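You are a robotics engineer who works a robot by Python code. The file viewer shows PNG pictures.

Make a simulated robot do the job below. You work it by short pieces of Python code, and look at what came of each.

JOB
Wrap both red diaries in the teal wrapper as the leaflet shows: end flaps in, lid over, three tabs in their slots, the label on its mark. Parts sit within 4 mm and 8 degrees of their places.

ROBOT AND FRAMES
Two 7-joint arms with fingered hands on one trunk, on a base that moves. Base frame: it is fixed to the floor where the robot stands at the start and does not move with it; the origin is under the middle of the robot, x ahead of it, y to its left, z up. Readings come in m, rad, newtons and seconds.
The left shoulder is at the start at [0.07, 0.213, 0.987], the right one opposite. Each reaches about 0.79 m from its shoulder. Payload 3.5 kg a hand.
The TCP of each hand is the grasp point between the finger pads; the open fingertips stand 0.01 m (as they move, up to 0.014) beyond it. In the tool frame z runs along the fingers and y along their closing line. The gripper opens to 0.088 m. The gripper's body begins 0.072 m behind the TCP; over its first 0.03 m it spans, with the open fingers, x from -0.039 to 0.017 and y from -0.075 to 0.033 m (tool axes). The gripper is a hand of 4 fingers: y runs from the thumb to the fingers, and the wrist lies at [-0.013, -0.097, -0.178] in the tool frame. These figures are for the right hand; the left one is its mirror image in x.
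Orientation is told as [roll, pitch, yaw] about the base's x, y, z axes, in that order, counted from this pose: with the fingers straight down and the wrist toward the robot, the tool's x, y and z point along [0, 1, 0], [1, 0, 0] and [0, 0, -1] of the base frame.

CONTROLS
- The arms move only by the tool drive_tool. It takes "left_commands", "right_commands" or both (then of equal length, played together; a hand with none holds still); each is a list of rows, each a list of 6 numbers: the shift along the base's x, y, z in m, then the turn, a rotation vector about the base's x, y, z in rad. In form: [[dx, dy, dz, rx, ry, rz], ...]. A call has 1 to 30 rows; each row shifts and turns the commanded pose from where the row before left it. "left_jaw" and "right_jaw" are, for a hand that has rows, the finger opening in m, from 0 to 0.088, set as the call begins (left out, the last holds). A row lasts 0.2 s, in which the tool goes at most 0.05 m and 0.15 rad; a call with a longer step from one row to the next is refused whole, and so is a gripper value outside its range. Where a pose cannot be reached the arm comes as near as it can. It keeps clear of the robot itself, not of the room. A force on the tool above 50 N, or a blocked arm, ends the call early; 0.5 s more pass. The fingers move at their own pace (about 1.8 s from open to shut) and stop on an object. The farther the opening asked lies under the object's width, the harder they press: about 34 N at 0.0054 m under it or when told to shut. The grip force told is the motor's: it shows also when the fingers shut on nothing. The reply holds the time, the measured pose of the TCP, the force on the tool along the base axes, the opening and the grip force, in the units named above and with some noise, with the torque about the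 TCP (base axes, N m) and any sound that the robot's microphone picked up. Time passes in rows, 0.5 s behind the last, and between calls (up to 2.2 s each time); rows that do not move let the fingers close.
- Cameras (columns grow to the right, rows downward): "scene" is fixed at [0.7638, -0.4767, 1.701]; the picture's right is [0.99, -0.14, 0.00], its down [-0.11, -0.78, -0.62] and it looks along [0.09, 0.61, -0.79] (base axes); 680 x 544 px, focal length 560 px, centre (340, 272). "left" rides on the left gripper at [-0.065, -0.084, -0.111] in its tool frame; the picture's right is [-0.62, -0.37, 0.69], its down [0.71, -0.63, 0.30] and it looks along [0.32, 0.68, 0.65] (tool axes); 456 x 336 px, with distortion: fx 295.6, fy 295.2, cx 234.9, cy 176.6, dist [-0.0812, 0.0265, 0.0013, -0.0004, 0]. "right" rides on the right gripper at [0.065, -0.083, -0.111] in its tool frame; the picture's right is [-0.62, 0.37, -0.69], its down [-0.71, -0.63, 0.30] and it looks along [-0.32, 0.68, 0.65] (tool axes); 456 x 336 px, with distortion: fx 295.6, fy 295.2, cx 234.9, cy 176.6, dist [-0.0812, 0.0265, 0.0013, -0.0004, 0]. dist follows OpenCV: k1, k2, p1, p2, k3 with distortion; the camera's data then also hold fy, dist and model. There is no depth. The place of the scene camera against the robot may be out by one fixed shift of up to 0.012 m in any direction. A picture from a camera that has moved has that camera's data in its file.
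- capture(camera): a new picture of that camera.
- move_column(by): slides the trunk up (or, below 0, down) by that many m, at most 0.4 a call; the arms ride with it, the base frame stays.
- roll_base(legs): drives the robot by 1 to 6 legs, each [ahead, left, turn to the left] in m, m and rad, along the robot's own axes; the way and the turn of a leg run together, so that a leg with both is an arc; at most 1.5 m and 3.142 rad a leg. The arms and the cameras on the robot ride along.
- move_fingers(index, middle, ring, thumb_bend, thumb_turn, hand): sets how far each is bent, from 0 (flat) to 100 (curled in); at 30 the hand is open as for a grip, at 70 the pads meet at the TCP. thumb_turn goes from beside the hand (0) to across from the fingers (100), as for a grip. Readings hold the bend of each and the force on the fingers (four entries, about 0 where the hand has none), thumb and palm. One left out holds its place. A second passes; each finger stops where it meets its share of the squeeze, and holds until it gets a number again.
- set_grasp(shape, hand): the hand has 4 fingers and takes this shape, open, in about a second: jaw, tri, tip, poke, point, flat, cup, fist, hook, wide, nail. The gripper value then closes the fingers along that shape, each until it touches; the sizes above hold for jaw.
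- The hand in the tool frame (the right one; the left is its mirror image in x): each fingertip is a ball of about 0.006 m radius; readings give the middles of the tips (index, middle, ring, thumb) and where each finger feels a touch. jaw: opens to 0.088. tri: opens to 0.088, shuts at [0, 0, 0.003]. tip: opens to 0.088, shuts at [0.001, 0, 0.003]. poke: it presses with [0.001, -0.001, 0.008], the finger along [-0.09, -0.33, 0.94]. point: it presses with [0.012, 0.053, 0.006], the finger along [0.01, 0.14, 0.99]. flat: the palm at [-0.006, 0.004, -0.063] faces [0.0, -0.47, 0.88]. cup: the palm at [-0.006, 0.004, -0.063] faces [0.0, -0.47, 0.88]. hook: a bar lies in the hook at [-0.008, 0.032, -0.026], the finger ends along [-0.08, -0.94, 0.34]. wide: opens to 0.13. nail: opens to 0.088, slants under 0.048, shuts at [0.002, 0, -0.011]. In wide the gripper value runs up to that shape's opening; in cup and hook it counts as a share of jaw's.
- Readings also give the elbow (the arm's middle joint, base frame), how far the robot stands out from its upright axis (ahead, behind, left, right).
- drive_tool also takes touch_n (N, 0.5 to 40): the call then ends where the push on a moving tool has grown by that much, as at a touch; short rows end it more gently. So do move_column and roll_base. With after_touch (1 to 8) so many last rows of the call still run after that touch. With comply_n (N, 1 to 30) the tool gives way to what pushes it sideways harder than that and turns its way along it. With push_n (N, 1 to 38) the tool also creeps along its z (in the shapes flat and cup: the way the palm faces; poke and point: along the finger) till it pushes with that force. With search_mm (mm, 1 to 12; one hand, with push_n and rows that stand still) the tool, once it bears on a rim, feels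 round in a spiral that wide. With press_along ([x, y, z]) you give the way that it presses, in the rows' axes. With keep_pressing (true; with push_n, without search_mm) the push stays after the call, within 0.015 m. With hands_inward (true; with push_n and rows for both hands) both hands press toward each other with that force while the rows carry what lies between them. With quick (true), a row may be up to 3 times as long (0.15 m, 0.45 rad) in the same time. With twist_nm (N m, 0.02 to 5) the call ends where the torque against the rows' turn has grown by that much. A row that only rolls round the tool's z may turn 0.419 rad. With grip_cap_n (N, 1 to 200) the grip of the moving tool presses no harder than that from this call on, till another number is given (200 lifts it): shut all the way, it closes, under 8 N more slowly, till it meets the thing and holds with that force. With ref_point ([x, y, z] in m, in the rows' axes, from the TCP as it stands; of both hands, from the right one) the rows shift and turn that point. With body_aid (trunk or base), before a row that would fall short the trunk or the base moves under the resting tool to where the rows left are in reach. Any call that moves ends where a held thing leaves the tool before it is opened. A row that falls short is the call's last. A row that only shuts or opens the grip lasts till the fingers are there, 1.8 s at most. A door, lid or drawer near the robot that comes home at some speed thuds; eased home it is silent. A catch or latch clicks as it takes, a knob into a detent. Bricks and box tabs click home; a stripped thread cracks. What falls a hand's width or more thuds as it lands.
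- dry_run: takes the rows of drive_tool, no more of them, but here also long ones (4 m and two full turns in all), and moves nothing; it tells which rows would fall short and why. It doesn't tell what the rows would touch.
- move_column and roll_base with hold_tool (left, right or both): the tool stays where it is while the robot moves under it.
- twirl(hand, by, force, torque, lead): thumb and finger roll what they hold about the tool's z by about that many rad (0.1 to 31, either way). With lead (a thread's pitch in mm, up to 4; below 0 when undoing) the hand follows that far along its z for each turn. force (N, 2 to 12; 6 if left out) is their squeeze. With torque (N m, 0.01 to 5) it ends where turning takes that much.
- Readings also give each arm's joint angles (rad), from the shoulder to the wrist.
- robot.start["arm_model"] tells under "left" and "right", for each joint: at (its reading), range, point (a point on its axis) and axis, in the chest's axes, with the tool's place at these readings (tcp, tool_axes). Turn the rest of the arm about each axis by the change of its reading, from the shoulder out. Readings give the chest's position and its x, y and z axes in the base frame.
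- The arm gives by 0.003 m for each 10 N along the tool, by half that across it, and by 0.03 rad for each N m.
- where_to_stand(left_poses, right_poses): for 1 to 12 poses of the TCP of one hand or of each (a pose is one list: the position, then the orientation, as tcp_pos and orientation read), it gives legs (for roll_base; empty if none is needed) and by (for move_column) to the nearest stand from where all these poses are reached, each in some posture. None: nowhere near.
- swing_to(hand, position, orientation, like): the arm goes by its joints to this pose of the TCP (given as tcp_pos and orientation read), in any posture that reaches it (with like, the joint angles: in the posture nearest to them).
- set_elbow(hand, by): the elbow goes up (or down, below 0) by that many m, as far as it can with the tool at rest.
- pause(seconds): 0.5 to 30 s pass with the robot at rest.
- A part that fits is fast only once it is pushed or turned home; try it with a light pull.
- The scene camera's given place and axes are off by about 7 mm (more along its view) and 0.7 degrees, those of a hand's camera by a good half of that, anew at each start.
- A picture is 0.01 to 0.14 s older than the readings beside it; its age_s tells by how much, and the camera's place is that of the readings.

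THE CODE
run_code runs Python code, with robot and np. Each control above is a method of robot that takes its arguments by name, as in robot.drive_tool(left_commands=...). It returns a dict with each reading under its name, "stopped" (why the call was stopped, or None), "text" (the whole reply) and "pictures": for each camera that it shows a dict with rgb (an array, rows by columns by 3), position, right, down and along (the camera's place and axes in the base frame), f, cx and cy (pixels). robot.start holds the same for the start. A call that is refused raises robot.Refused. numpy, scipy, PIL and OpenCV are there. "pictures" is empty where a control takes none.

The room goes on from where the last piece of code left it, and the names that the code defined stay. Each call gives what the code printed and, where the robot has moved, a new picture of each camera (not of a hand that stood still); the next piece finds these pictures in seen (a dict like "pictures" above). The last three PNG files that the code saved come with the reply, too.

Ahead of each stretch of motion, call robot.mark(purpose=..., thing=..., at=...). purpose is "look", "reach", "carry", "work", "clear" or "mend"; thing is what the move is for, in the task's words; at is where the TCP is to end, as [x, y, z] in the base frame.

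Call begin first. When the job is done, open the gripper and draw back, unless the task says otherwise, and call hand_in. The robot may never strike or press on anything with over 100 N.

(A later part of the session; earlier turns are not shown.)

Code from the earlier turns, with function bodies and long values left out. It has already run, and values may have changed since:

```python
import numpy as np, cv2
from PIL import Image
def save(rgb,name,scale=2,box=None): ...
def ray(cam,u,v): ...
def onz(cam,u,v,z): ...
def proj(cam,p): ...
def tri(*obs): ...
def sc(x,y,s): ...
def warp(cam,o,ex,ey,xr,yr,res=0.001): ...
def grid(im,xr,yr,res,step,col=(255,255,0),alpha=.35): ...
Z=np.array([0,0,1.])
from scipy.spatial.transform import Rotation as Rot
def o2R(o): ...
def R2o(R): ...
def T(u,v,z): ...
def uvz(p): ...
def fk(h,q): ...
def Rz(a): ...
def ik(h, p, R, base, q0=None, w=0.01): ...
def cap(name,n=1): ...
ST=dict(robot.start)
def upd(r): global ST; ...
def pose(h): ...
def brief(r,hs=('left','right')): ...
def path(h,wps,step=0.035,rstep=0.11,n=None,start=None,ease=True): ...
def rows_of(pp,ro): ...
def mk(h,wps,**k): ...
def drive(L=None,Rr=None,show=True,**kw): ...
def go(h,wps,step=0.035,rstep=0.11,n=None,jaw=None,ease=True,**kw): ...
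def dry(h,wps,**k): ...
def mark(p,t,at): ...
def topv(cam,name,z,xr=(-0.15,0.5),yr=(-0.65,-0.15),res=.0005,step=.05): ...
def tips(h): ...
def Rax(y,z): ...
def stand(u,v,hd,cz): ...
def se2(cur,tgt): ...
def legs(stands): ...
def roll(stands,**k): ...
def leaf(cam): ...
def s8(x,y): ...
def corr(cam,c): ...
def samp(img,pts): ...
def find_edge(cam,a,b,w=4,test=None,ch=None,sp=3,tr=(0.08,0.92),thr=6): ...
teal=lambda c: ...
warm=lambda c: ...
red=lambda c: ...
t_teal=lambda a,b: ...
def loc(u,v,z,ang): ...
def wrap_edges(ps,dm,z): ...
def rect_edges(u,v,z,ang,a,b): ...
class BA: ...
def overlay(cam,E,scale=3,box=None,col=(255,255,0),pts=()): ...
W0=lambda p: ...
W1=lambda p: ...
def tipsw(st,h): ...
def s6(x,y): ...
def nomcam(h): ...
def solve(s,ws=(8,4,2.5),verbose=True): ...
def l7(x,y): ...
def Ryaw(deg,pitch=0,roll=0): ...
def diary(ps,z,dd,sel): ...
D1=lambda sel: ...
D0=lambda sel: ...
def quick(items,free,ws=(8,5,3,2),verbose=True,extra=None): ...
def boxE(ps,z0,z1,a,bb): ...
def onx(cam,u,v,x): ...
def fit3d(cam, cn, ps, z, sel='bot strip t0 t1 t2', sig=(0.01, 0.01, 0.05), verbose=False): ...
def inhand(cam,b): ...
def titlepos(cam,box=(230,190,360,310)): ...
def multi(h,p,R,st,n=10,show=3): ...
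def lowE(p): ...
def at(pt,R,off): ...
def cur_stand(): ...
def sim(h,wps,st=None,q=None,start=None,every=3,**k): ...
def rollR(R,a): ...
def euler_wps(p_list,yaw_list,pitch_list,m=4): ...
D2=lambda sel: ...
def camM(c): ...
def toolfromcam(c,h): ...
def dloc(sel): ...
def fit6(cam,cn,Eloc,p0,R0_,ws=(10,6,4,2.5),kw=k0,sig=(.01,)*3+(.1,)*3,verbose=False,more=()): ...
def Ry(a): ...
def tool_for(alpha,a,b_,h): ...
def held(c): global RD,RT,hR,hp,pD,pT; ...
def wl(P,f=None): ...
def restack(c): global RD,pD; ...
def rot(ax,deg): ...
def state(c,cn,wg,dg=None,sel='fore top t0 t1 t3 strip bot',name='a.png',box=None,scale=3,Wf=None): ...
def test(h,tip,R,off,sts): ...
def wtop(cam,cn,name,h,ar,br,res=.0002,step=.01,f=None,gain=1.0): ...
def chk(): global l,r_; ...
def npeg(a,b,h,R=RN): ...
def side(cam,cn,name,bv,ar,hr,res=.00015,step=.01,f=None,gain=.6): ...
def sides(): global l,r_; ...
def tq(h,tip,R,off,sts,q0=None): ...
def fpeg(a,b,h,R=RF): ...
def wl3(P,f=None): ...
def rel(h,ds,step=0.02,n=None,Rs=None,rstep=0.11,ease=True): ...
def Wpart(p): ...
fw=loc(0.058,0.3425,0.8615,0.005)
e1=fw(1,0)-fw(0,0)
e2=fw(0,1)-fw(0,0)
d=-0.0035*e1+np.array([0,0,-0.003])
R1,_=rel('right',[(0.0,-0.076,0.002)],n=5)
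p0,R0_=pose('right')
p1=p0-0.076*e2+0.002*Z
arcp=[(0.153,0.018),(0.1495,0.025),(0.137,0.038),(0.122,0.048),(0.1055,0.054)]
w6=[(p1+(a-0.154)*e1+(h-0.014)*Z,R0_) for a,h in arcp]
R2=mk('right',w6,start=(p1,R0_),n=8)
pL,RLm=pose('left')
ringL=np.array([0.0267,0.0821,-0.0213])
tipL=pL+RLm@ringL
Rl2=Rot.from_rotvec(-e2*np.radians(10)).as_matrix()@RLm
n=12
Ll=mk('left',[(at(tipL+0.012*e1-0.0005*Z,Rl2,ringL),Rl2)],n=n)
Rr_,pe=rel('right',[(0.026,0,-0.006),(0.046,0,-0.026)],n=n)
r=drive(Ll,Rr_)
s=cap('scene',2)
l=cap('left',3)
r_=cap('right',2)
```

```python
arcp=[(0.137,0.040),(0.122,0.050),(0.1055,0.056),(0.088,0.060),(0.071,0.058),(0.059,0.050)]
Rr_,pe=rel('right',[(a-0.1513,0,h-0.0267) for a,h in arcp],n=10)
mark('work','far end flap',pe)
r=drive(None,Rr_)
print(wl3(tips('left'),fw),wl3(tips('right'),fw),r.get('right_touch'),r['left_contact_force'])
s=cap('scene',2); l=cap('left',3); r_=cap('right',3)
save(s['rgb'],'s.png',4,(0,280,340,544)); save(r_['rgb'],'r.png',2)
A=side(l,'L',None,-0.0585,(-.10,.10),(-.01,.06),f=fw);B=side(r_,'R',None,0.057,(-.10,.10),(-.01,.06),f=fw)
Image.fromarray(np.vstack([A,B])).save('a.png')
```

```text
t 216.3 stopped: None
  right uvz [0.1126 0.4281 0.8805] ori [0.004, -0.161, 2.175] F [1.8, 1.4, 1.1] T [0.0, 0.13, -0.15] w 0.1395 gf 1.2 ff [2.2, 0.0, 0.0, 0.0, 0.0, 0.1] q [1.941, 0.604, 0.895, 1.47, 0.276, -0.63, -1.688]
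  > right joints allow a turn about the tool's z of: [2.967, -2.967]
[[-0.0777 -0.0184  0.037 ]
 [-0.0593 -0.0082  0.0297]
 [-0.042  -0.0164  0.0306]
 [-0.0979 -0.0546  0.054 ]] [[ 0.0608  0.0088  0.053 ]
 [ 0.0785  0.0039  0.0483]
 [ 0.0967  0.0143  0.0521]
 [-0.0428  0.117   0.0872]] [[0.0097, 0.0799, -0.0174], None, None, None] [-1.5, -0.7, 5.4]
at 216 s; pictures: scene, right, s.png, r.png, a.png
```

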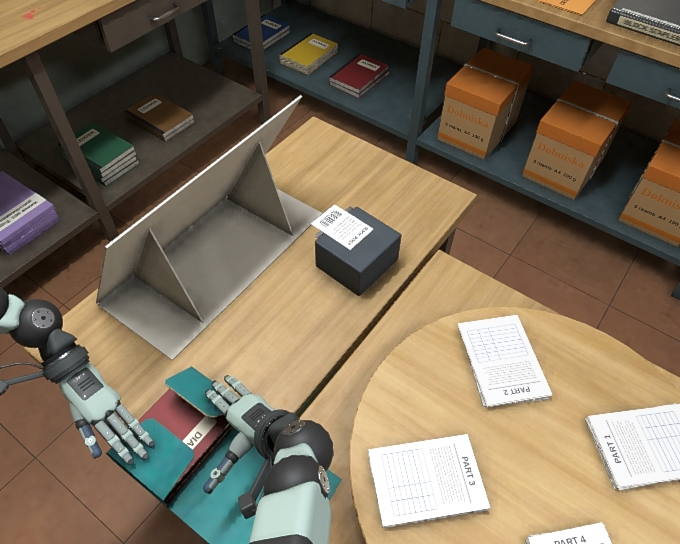

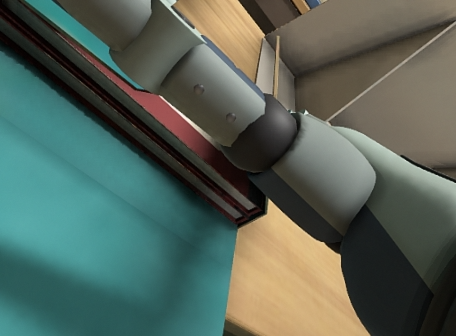

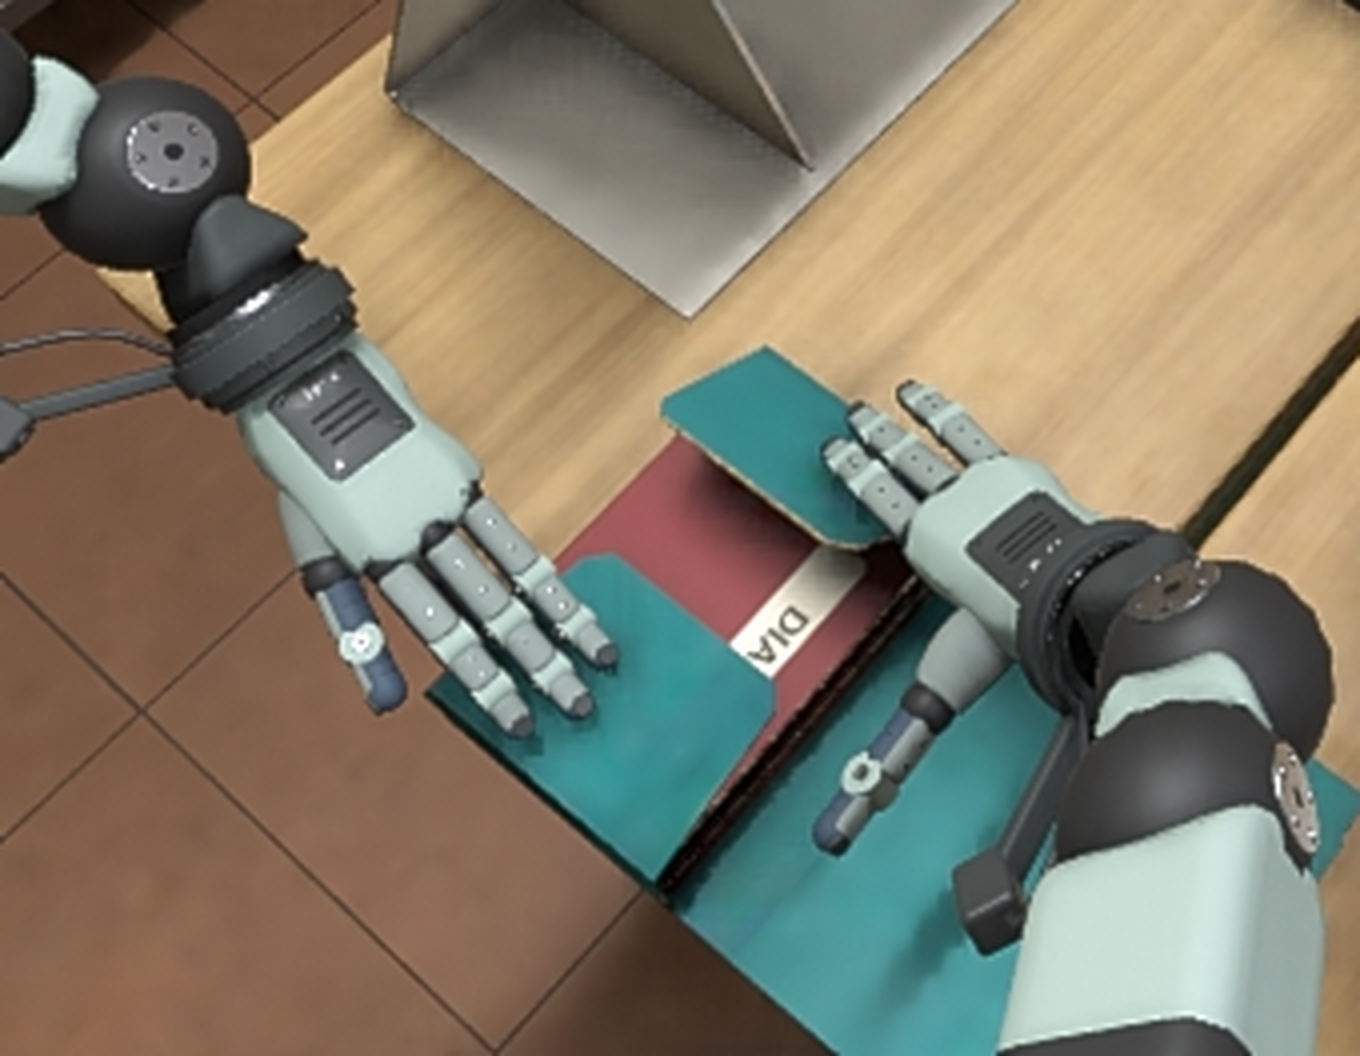

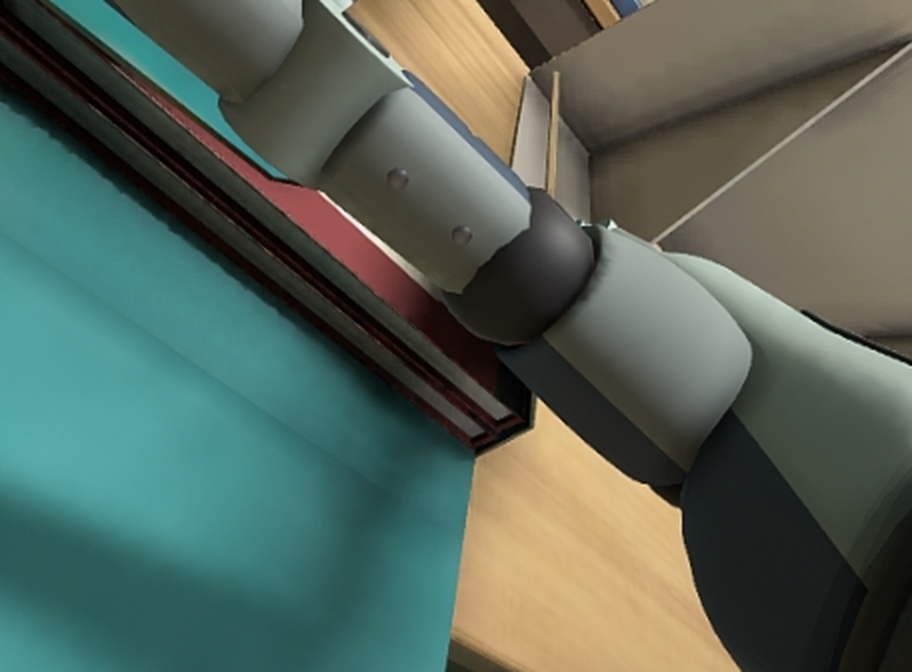

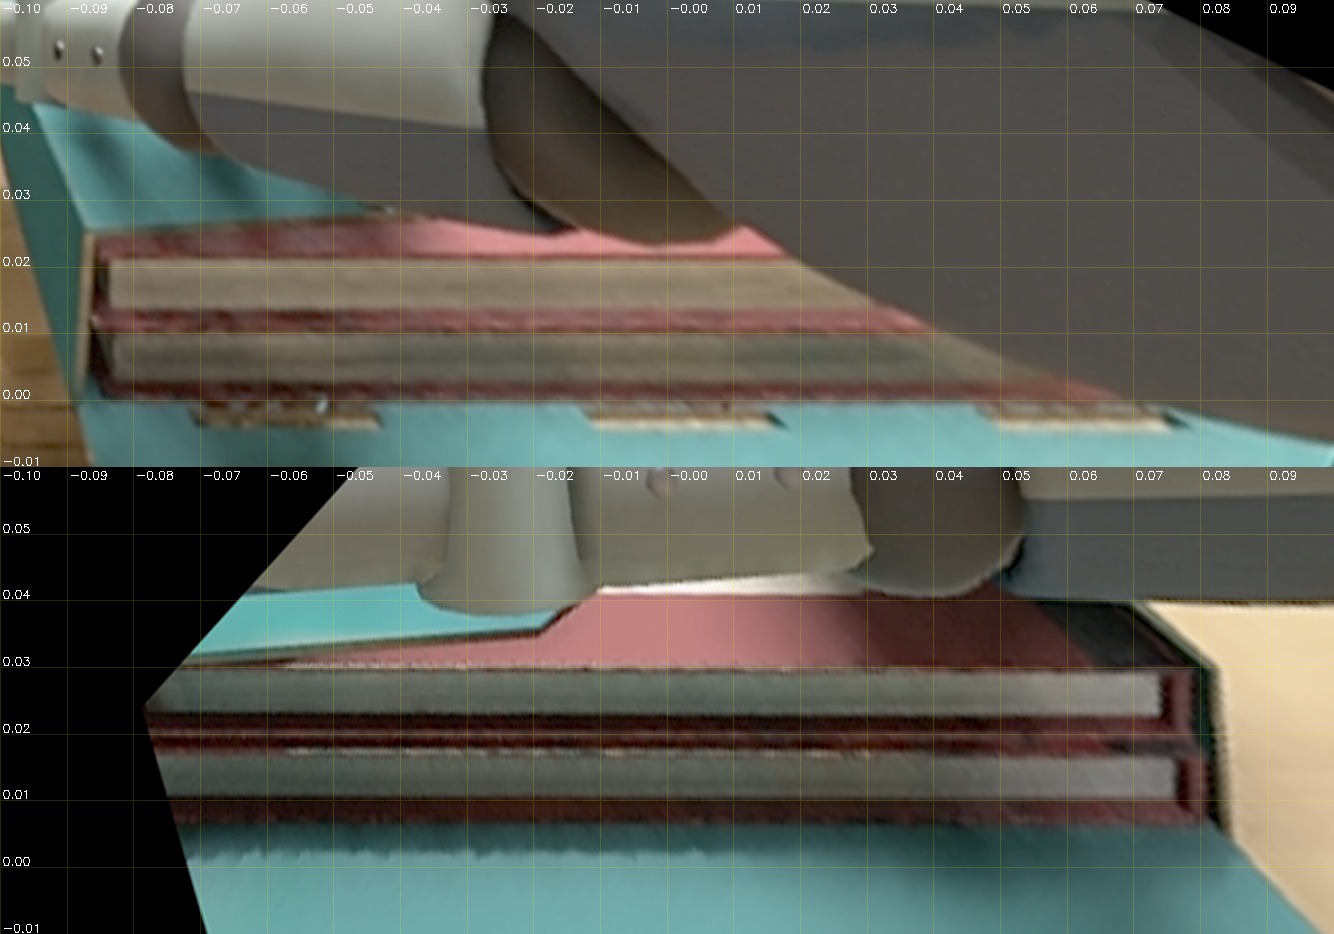

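```python
Rr_,pe=rel('right',[(-0.0045,0,-0.008),(-0.007,0,-0.020)],n=4)
mark('work','far end flap',pe)
r=drive(None,Rr_)
print(wl3(tips('left'),fw),wl3(tips('right'),fw),r['left_contact_force'])
s=cap('scene',3); l=cap('left',3); r_=cap('right',3)
save(s['rgb'],'s.png',5,(60,320,330,544))
A=side(l,'L',None,-0.0625,(-.10,.10),(-.01,.06),f=fw);B=side(r_,'R',None,0.053,(-.10,.10),(-.01,.06),f=fw)
Image.fromarray(np.vstack([A,B])).save('a.png')
wtop(s,'S','b.png',0.025,(-.12,.12),(-.1,.1),.0002,f=fw,gain=.8);
```

```text
t 217.6 stopped: None
  right uvz [0.1049 0.4279 0.8625] ori [-0.001, -0.171, 2.179] F [0.5, -0.6, 2.9] T [0.3, 0.17, -0.05] w 0.1384 gf 2.4 ff [0.4, 3.8, 0.0, 0.0, 0.1, 0.0] q [1.883, 0.627, 0.927, 1.489, 0.286, -0.59, -1.738]
  > right joints allow a turn about the tool's z of: [3.142, -2.793]
[[-0.0777 -0.0178  0.0377]
 [-0.0582 -0.0073  0.0332]
 [-0.0391 -0.0155  0.0321]
 [-0.0979 -0.0539  0.0549]] [[ 0.0514  0.0089  0.0363]
 [ 0.0716  0.0027  0.033 ]
 [ 0.0885  0.0142  0.0351]
 [-0.0509  0.1177  0.0682]] [-2.0, -0.7, 3.0]
at 218 s; pictures: scene, right, s.png, a.png, b.png
```

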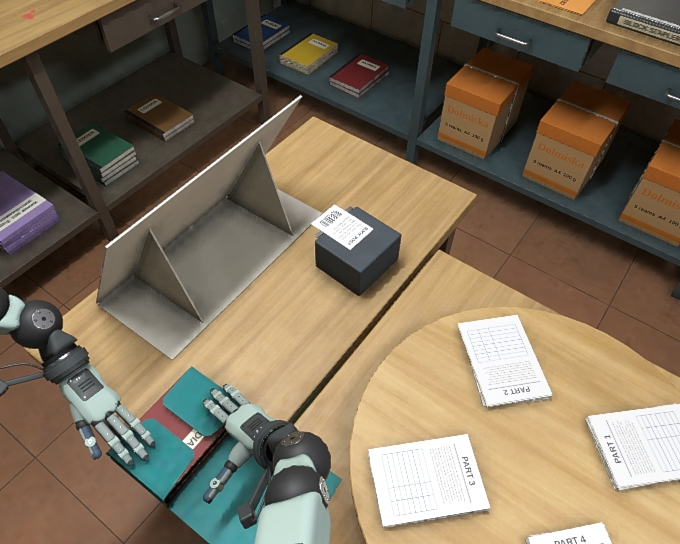

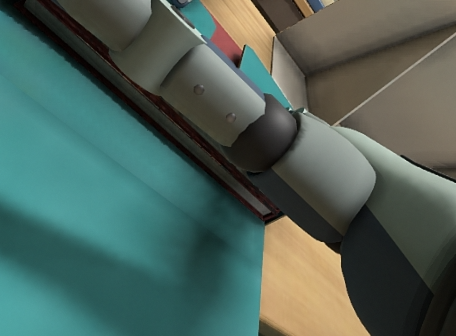

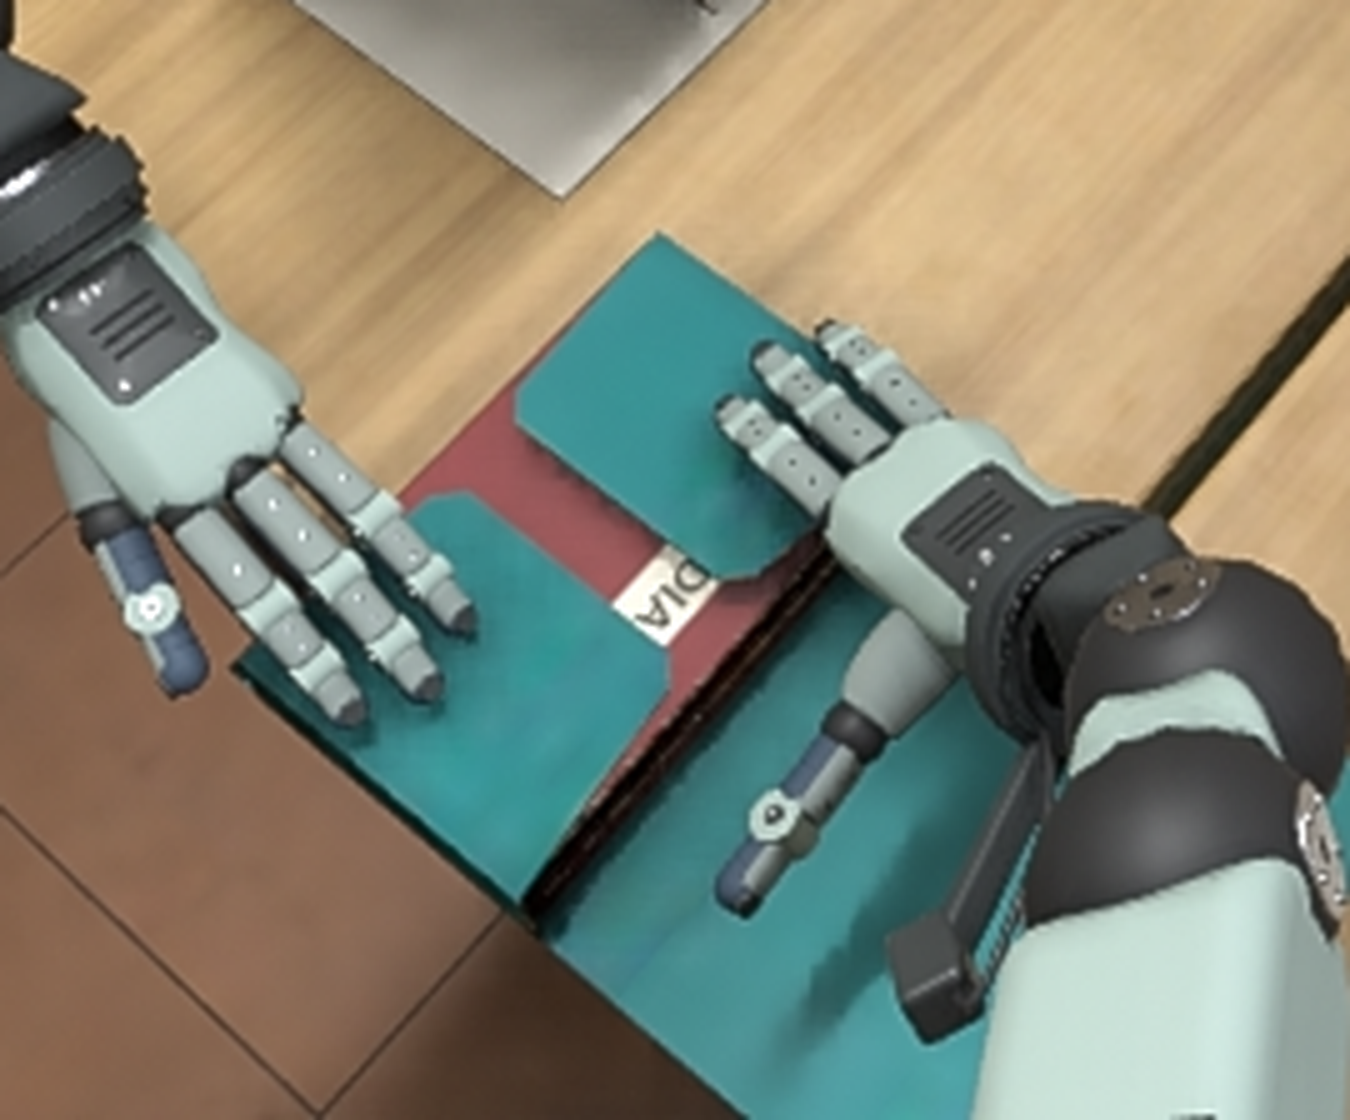

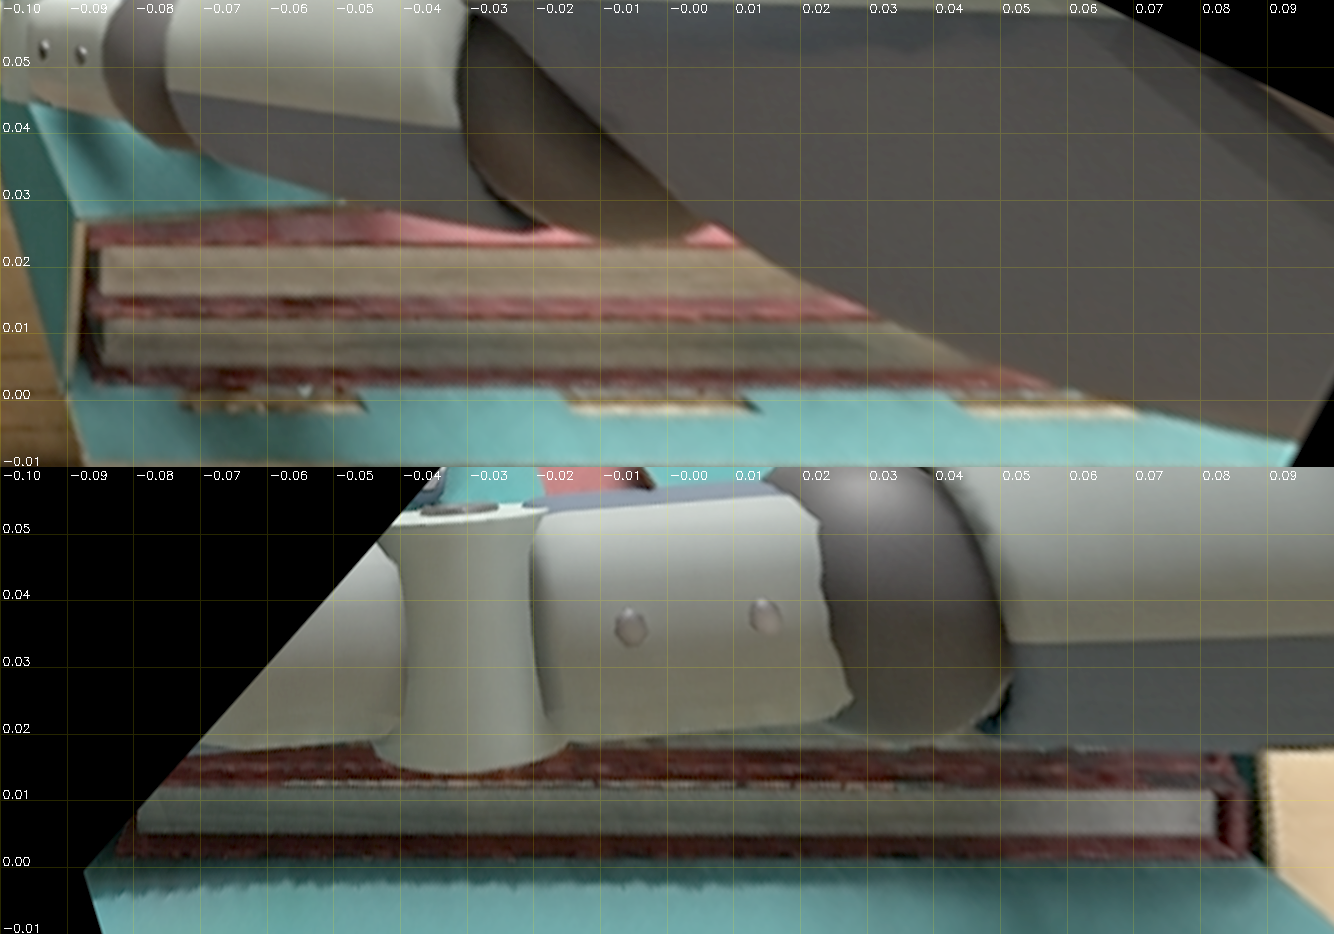

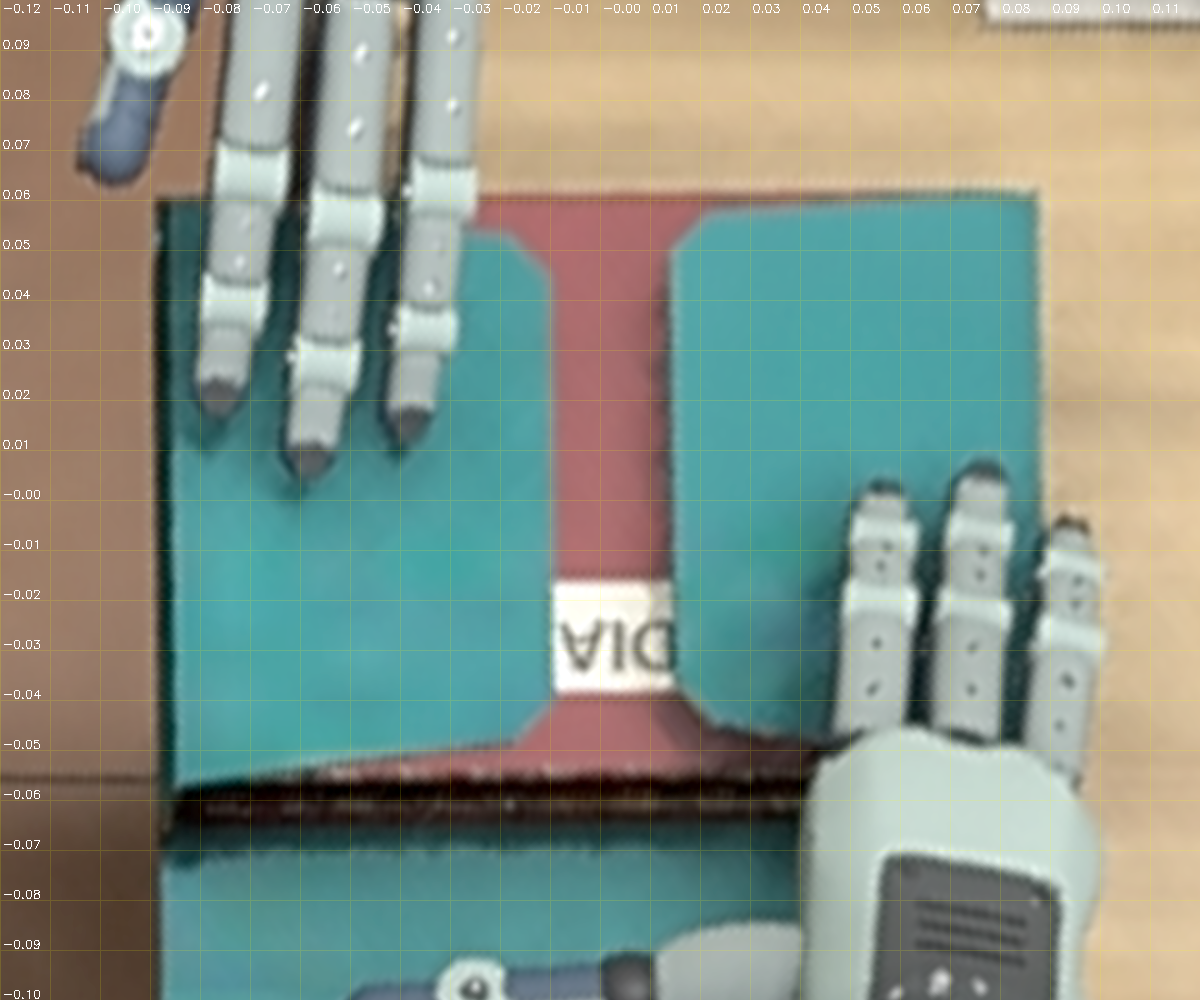

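```python
pL,RLm=pose('left');tipL=pL+RLm@ringL
def rl(k): return Rot.from_rotvec(e2*np.radians(10*k)).as_matrix()@RLm
w7=[(at(tipL+da*e1+db*e2+dh*Z,rl(k),ringL),rl(k)) for da,db,dh,k in [(0.008,-0.003,0.011,.3),(0.05,-0.012,0.014,.9),(0.057,-0.0125,0.0015,1)]]
mark('work','end flaps',w7[-1][0])
r=go('left',w7,n=8)
print(wl3(tips('left'),fw),r.get('left_touch'),r['right_contact_force'])
s=cap('scene',3); l=cap('left',3)
save(s['rgb'],'s.png',3,(0,250,340,544))
side(l,'L','a.png',-0.0615,(-.10,.10),(-.01,.06),f=fw)
wtop(s,'S','b.png',0.025,(-.12,.12),(-.1,.1),.00025,f=fw,gain=.8);
```

```text
t 219.7 stopped: None
  left uvz [0.0475 0.2391 0.8566] ori [-0.006, -0.205, -0.804] F [-0.3, 0.1, 2.2] T [-0.1, -0.13, -0.05] w 0.0804 gf 0.0 ff [0.5, 1.0, 0.3, 0.1, 0.0, 0.0] q [1.93, 0.684, 0.852, 1.649, 0.227, -0.656, -1.85]
  > left joints allow a turn about the tool's z of: [2.269, -3.84]
[[-0.0211 -0.0287  0.0332]
 [-0.0043 -0.0184  0.0298]
 [ 0.0163 -0.0249  0.0333]
 [-0.0446 -0.0651  0.0446]] [[-0.0105, 0.0798, -0.0162], [0.0078, 0.0891, -0.0122], None, None] [1.0, -0.6, 2.9]
at 220 s; pictures: scene, left, s.png, a.png, b.png
```

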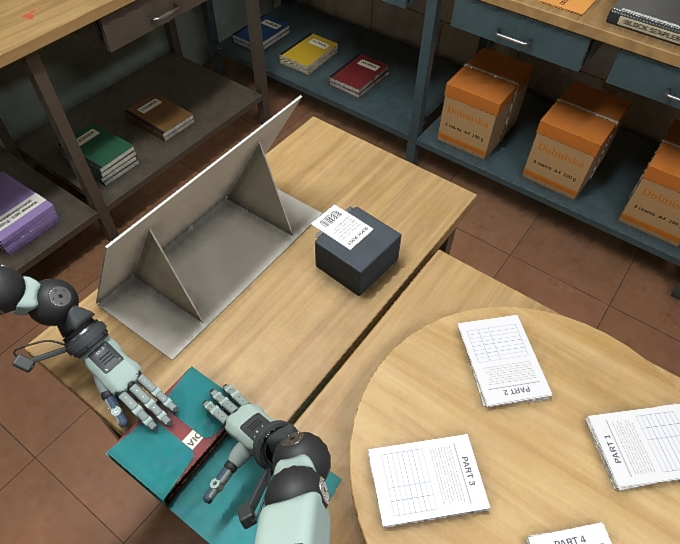

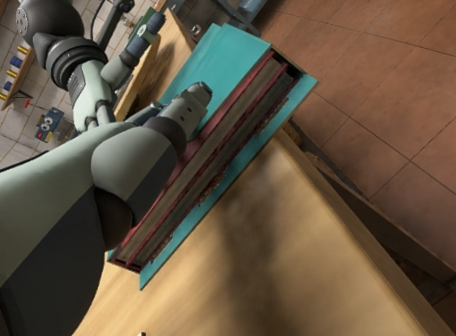

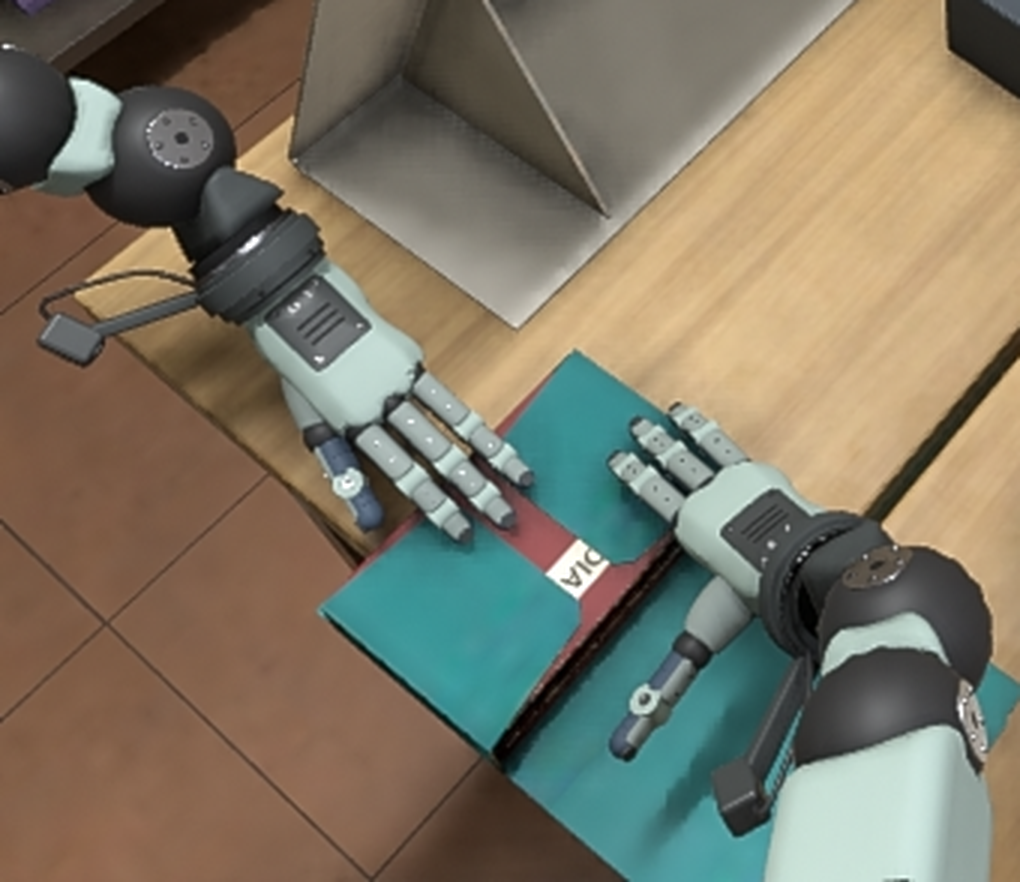

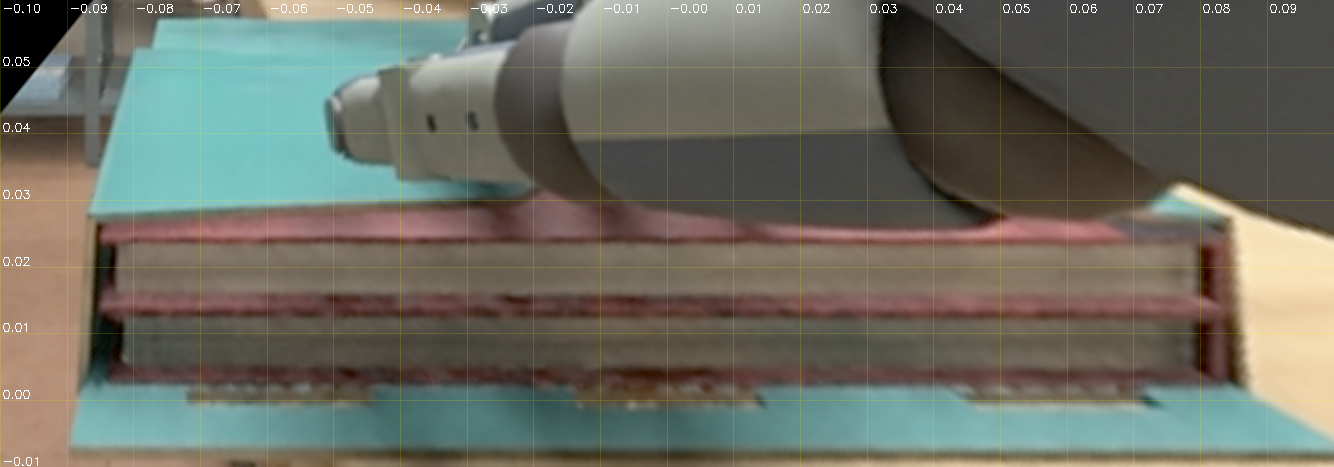

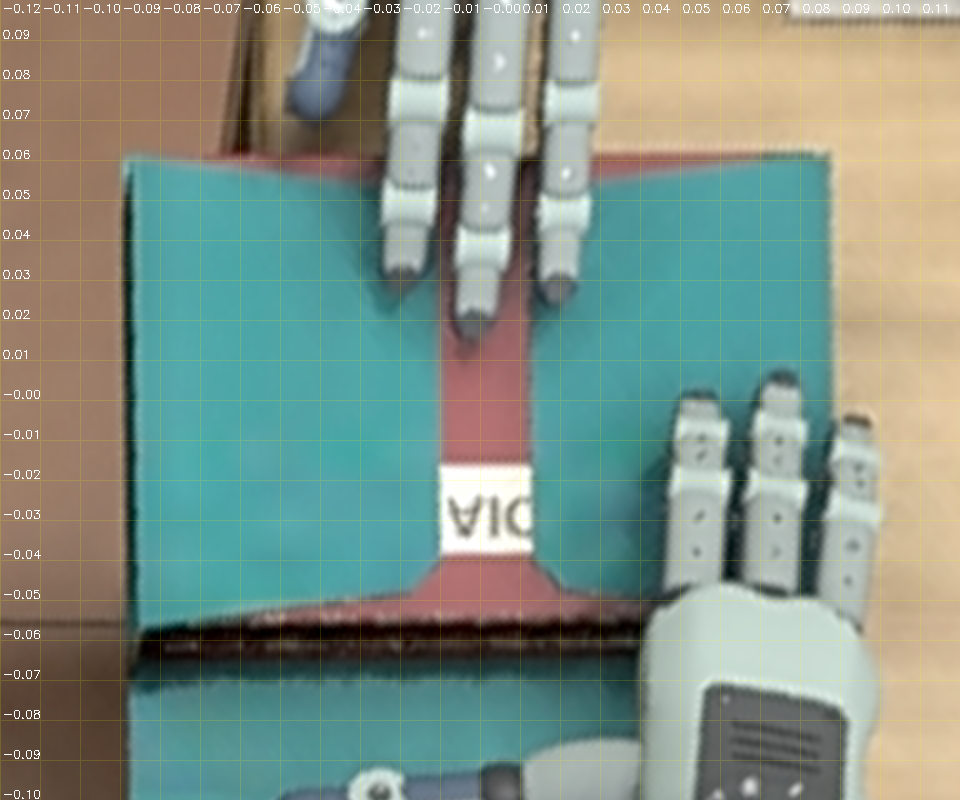

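```python
fw=loc(0.058,0.3395,0.8615,0.017);e1=fw(1,0)-fw(0,0);e2=fw(0,1)-fw(0,0)
WM=np.array([-0.009,0.074,-0.009])
RLd=Ryaw(120,-0.3)
def lp(a,b,h,R=RLd,off=WM): return (at(fw(a,b,h),R,off),R)
p0,R0_=pose('right')
w8=[(p0+[0,0,.02]+0.01*e2,R0_),lp(-0.03,0.11,0.06,Ryaw(122,-.2)),lp(-0.125,0.195,0.025,Ryaw(120,-.28)),lp(-0.132,0.203,-0.04)]
q=sim('right',w8)
def lidarc(th):
    t=np.radians(th)
    if th<=90: return 0.0595+0.137*np.cos(t)+0.007*np.sin(t),0.137*np.sin(t)-0.007*np.cos(t)
    return 0.058+0.104*np.cos(t)+0.007*np.sin(t),0.031+0.104*np.sin(t)-0.007*np.cos(t)
w9=[lp(-0.075,0.203,-0.04),lp(-0.072,0.2,-0.01)]
for th,a,yw,pt in [(20,-.072,120,-.3),(40,-.06,122,-.3),(60,-.035,126,-.28),(80,-.012,130,-.25),(100,0.0,133,-.22),(125,0.005,136,-.2),(150,0.005,136,-.18)]:
    w9.append(lp(a,*lidarc(th),Ryaw(yw,pt)))
q=sim('right',w9,q=q,start=w8[-1],step=0.025,every=2)
```

```text
0 [ 1.87  0.62  0.93  1.48  0.29 -0.6  -1.74] 0.0000 0.000 tcp [0.106 0.427 0.862] j6 [0.1  0.55 1.02] j5 [0.05 0.58 1.07] elb [-0.12  0.7   1.15]
3 [ 1.99  0.77  0.9   1.62  0.34 -0.61 -1.75] 0.0000 0.000 tcp [0.082 0.465 0.892] j6 [0.07 0.59 1.05] j5 [0.02 0.62 1.1 ] elb [-0.16  0.74  1.17]
6 [ 2.22  1.2   0.79  2.01  0.51 -0.53 -1.89] 0.0000 0.000 tcp [-0.015  0.534  0.896] j6 [-0.03  0.67  1.05] j5 [-0.08  0.7   1.1 ] elb [-0.26  0.81  1.15]
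9 [ 2.28  1.66  0.78  2.11  0.85 -0.57 -2.23] 0.0000 0.000 tcp [-0.089  0.6    0.859] j6 [-0.11  0.74  1.  ] j5 [-0.15  0.77  1.06] elb [-0.36  0.84  1.07]
12 [ 2.14  1.61  0.6   2.01  0.61 -0.56 -2.37] 0.0000 0.000 tcp [-0.097  0.608  0.791] j6 [-0.12  0.75  0.93] j5 [-0.16  0.78  0.99] elb [-0.35  0.84  1.07]
0 [ 2.14  1.61  0.6   2.01  0.61 -0.56 -2.37] 0.0000 0.000 tcp [-0.097  0.608  0.791] j6 [-0.12  0.75  0.93] j5 [-0.16  0.78  0.99] elb [-0.35  0.84  1.07]
2 [ 2.05  1.42  0.6   1.89  0.4  -0.62 -2.26] 0.0000 0.000 tcp [-0.056  0.608  0.791] j6 [-0.08  0.75  0.93] j5 [-0.12  0.77  0.99] elb [-0.31  0.84  1.1 ]
4 [ 2.02  1.36  0.62  1.85  0.35 -0.64 -2.22] 0.0000 0.000 tcp [-0.038  0.607  0.796] j6 [-0.06  0.75  0.94] j5 [-0.11  0.77  0.99] elb [-0.29  0.83  1.1 ]
6 [ 2.17  1.42  0.68  1.92  0.53 -0.64 -2.17] 0.0000 0.000 tcp [-0.037  0.601  0.843] j6 [-0.06  0.74  0.98] j5 [-0.11  0.77  1.04] elb [-0.31  0.83  1.11]
8 [ 2.28  1.41  0.75  1.96  0.63 -0.66 -2.08] 0.0000 0.000 tcp [-0.033  0.587  0.891] j6 [-0.06  0.73  1.03] j5 [-0.1   0.75  1.08] elb [-0.31  0.83  1.12]
10 [ 2.28  1.26  0.82  1.92  0.58 -0.72 -1.96] 0.0000 0.000 tcp [-0.01   0.559  0.932] j6 [-0.03  0.7   1.07] j5 [-0.07  0.73  1.12] elb [-0.28  0.82  1.15]
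12 [ 2.23  1.06  0.9   1.81  0.52 -0.78 -1.86] 0.0000 0.000 tcp [0.02  0.521 0.96 ] j6 [0.02 0.66 1.11] j5 [-0.04  0.69  1.15] elb [-0.23  0.79  1.17]
14 [ 2.17  0.89  0.96  1.72  0.47 -0.79 -1.8 ] 0.0000 0.000 tcp [0.041 0.477 0.97 ] j6 [0.05 0.61 1.12] j5 [-0.01  0.64  1.16] elb [-0.19  0.76  1.19]
16 [ 2.11  0.75  1.    1.65  0.44 -0.78 -1.76] 0.0000 0.000 tcp [0.053 0.435 0.967] j6 [0.06 0.57 1.12] j5 [0.01 0.6  1.16] elb [-0.16  0.73  1.19]
18 [ 2.06  0.66  1.02  1.63  0.41 -0.74 -1.74] 0.0000 0.000 tcp [0.055 0.404 0.952] j6 [0.07 0.53 1.11] j5 [0.02 0.57 1.15] elb [-0.15  0.71  1.19]
20 [ 2.    0.61  1.03  1.63  0.39 -0.67 -1.73] 0.0000 0.000 tcp [0.055 0.382 0.928] j6 [0.07 0.51 1.09] j5 [0.03 0.55 1.13] elb [-0.13  0.69  1.18]
at 220 s; pictures: none, as the robot has not moved
```

```python
w8=[(p0+[0,0,.02]+0.01*e2,R0_),lp(-0.03,0.11,0.06,Ryaw(122,-.2)),lp(-0.134,0.2,0.02,RLd)]
mark('reach','lid of the teal wrapper',w8[-1][0])
r=drive([[0,0,-.001,0,0,0],[0,0,-.001,0,0,0]],mk('right',w8))
r=upd(robot.set_grasp(shape='wide',hand='right'));brief(r)
print(wl3(tips('left'),fw),wl3(tips('right'),fw),ST['right_fingertips'],ST['right_bend'])
s=cap('scene',2); l=cap('left',2); r_=cap('right',2)
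save(s['rgb'],'s.png',3,(0,250,400,544)); save(r_['rgb'],'r.png',3); save(l['rgb'],'l.png',2)
```

```text
t 222.3 stopped: None
  left uvz [0.0482 0.2382 0.8547] ori [-0.003, -0.212, -0.804] F [-0.6, 0.0, 3.5] T [-0.16, -0.29, -0.04] w 0.0804 gf 0.0 ff [0.3, 2.7, 0.7, 0.0, 0.0, 0.0] q [1.92, 0.684, 0.852, 1.639, 0.218, -0.661, -1.854]
  right uvz [-0.0987  0.6063  0.8501] ori [0.002, -0.291, 2.094] F [0.3, -0.4, -0.4] T [0.0, 0.0, 0.01] w 0.1374 gf 0.0 ff [0.0, 0.0, 0.0, 0.1, 0.0, 0.0] q [2.431, 1.749, 0.67, 2.107, 0.948, -0.56, -2.3]
  > left joints allow a turn about the tool's z of: [2.269, -3.84]
  > right joints allow a turn about the tool's z of: [1.047, -1.571]
t 223.2 stopped: None
  left uvz [0.0479 0.2395 0.8545] ori [-0.001, -0.212, -0.804] F [-0.7, 0.6, 4.3] T [-0.2, -0.28, -0.04] w 0.0804 gf 0.0 ff [0.4, 2.3, 1.4, 0.0, 0.1, 0.0] q [1.922, 0.684, 0.852, 1.639, 0.218, -0.661, -1.854]
  right uvz [-0.1002  0.6078  0.8502] ori [0.002, -0.291, 2.094] F [0.1, 1.2, 0.1] T [0.02, -0.01, 0.01] w 0.1295 gf 0.1 ff [0.0, 0.0, 0.0, 0.0, 0.0, 0.1] q [2.431, 1.751, 0.672, 2.108, 0.949, -0.562, -2.3]
[[-0.0213 -0.0254  0.0308]
 [-0.0026 -0.0167  0.0279]
 [ 0.016  -0.0235  0.0307]
 [-0.0437 -0.0626  0.0426]] [[-0.1505  0.2015  0.0204]
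 [-0.1358  0.2046  0.02  ]
 [-0.1222  0.2076  0.0242]
 [-0.1914  0.3329 -0.0195]] [[0.0059, 0.0713, -0.0117], [-0.0091, 0.0722, -0.0111], [-0.023, 0.0742, -0.0149], [0.009, -0.072, -0.013]] [12.0, 14.0, 9.0, 0.0, 98.0]
at 223 s; pictures: scene, right, s.png, r.png, l.png
```

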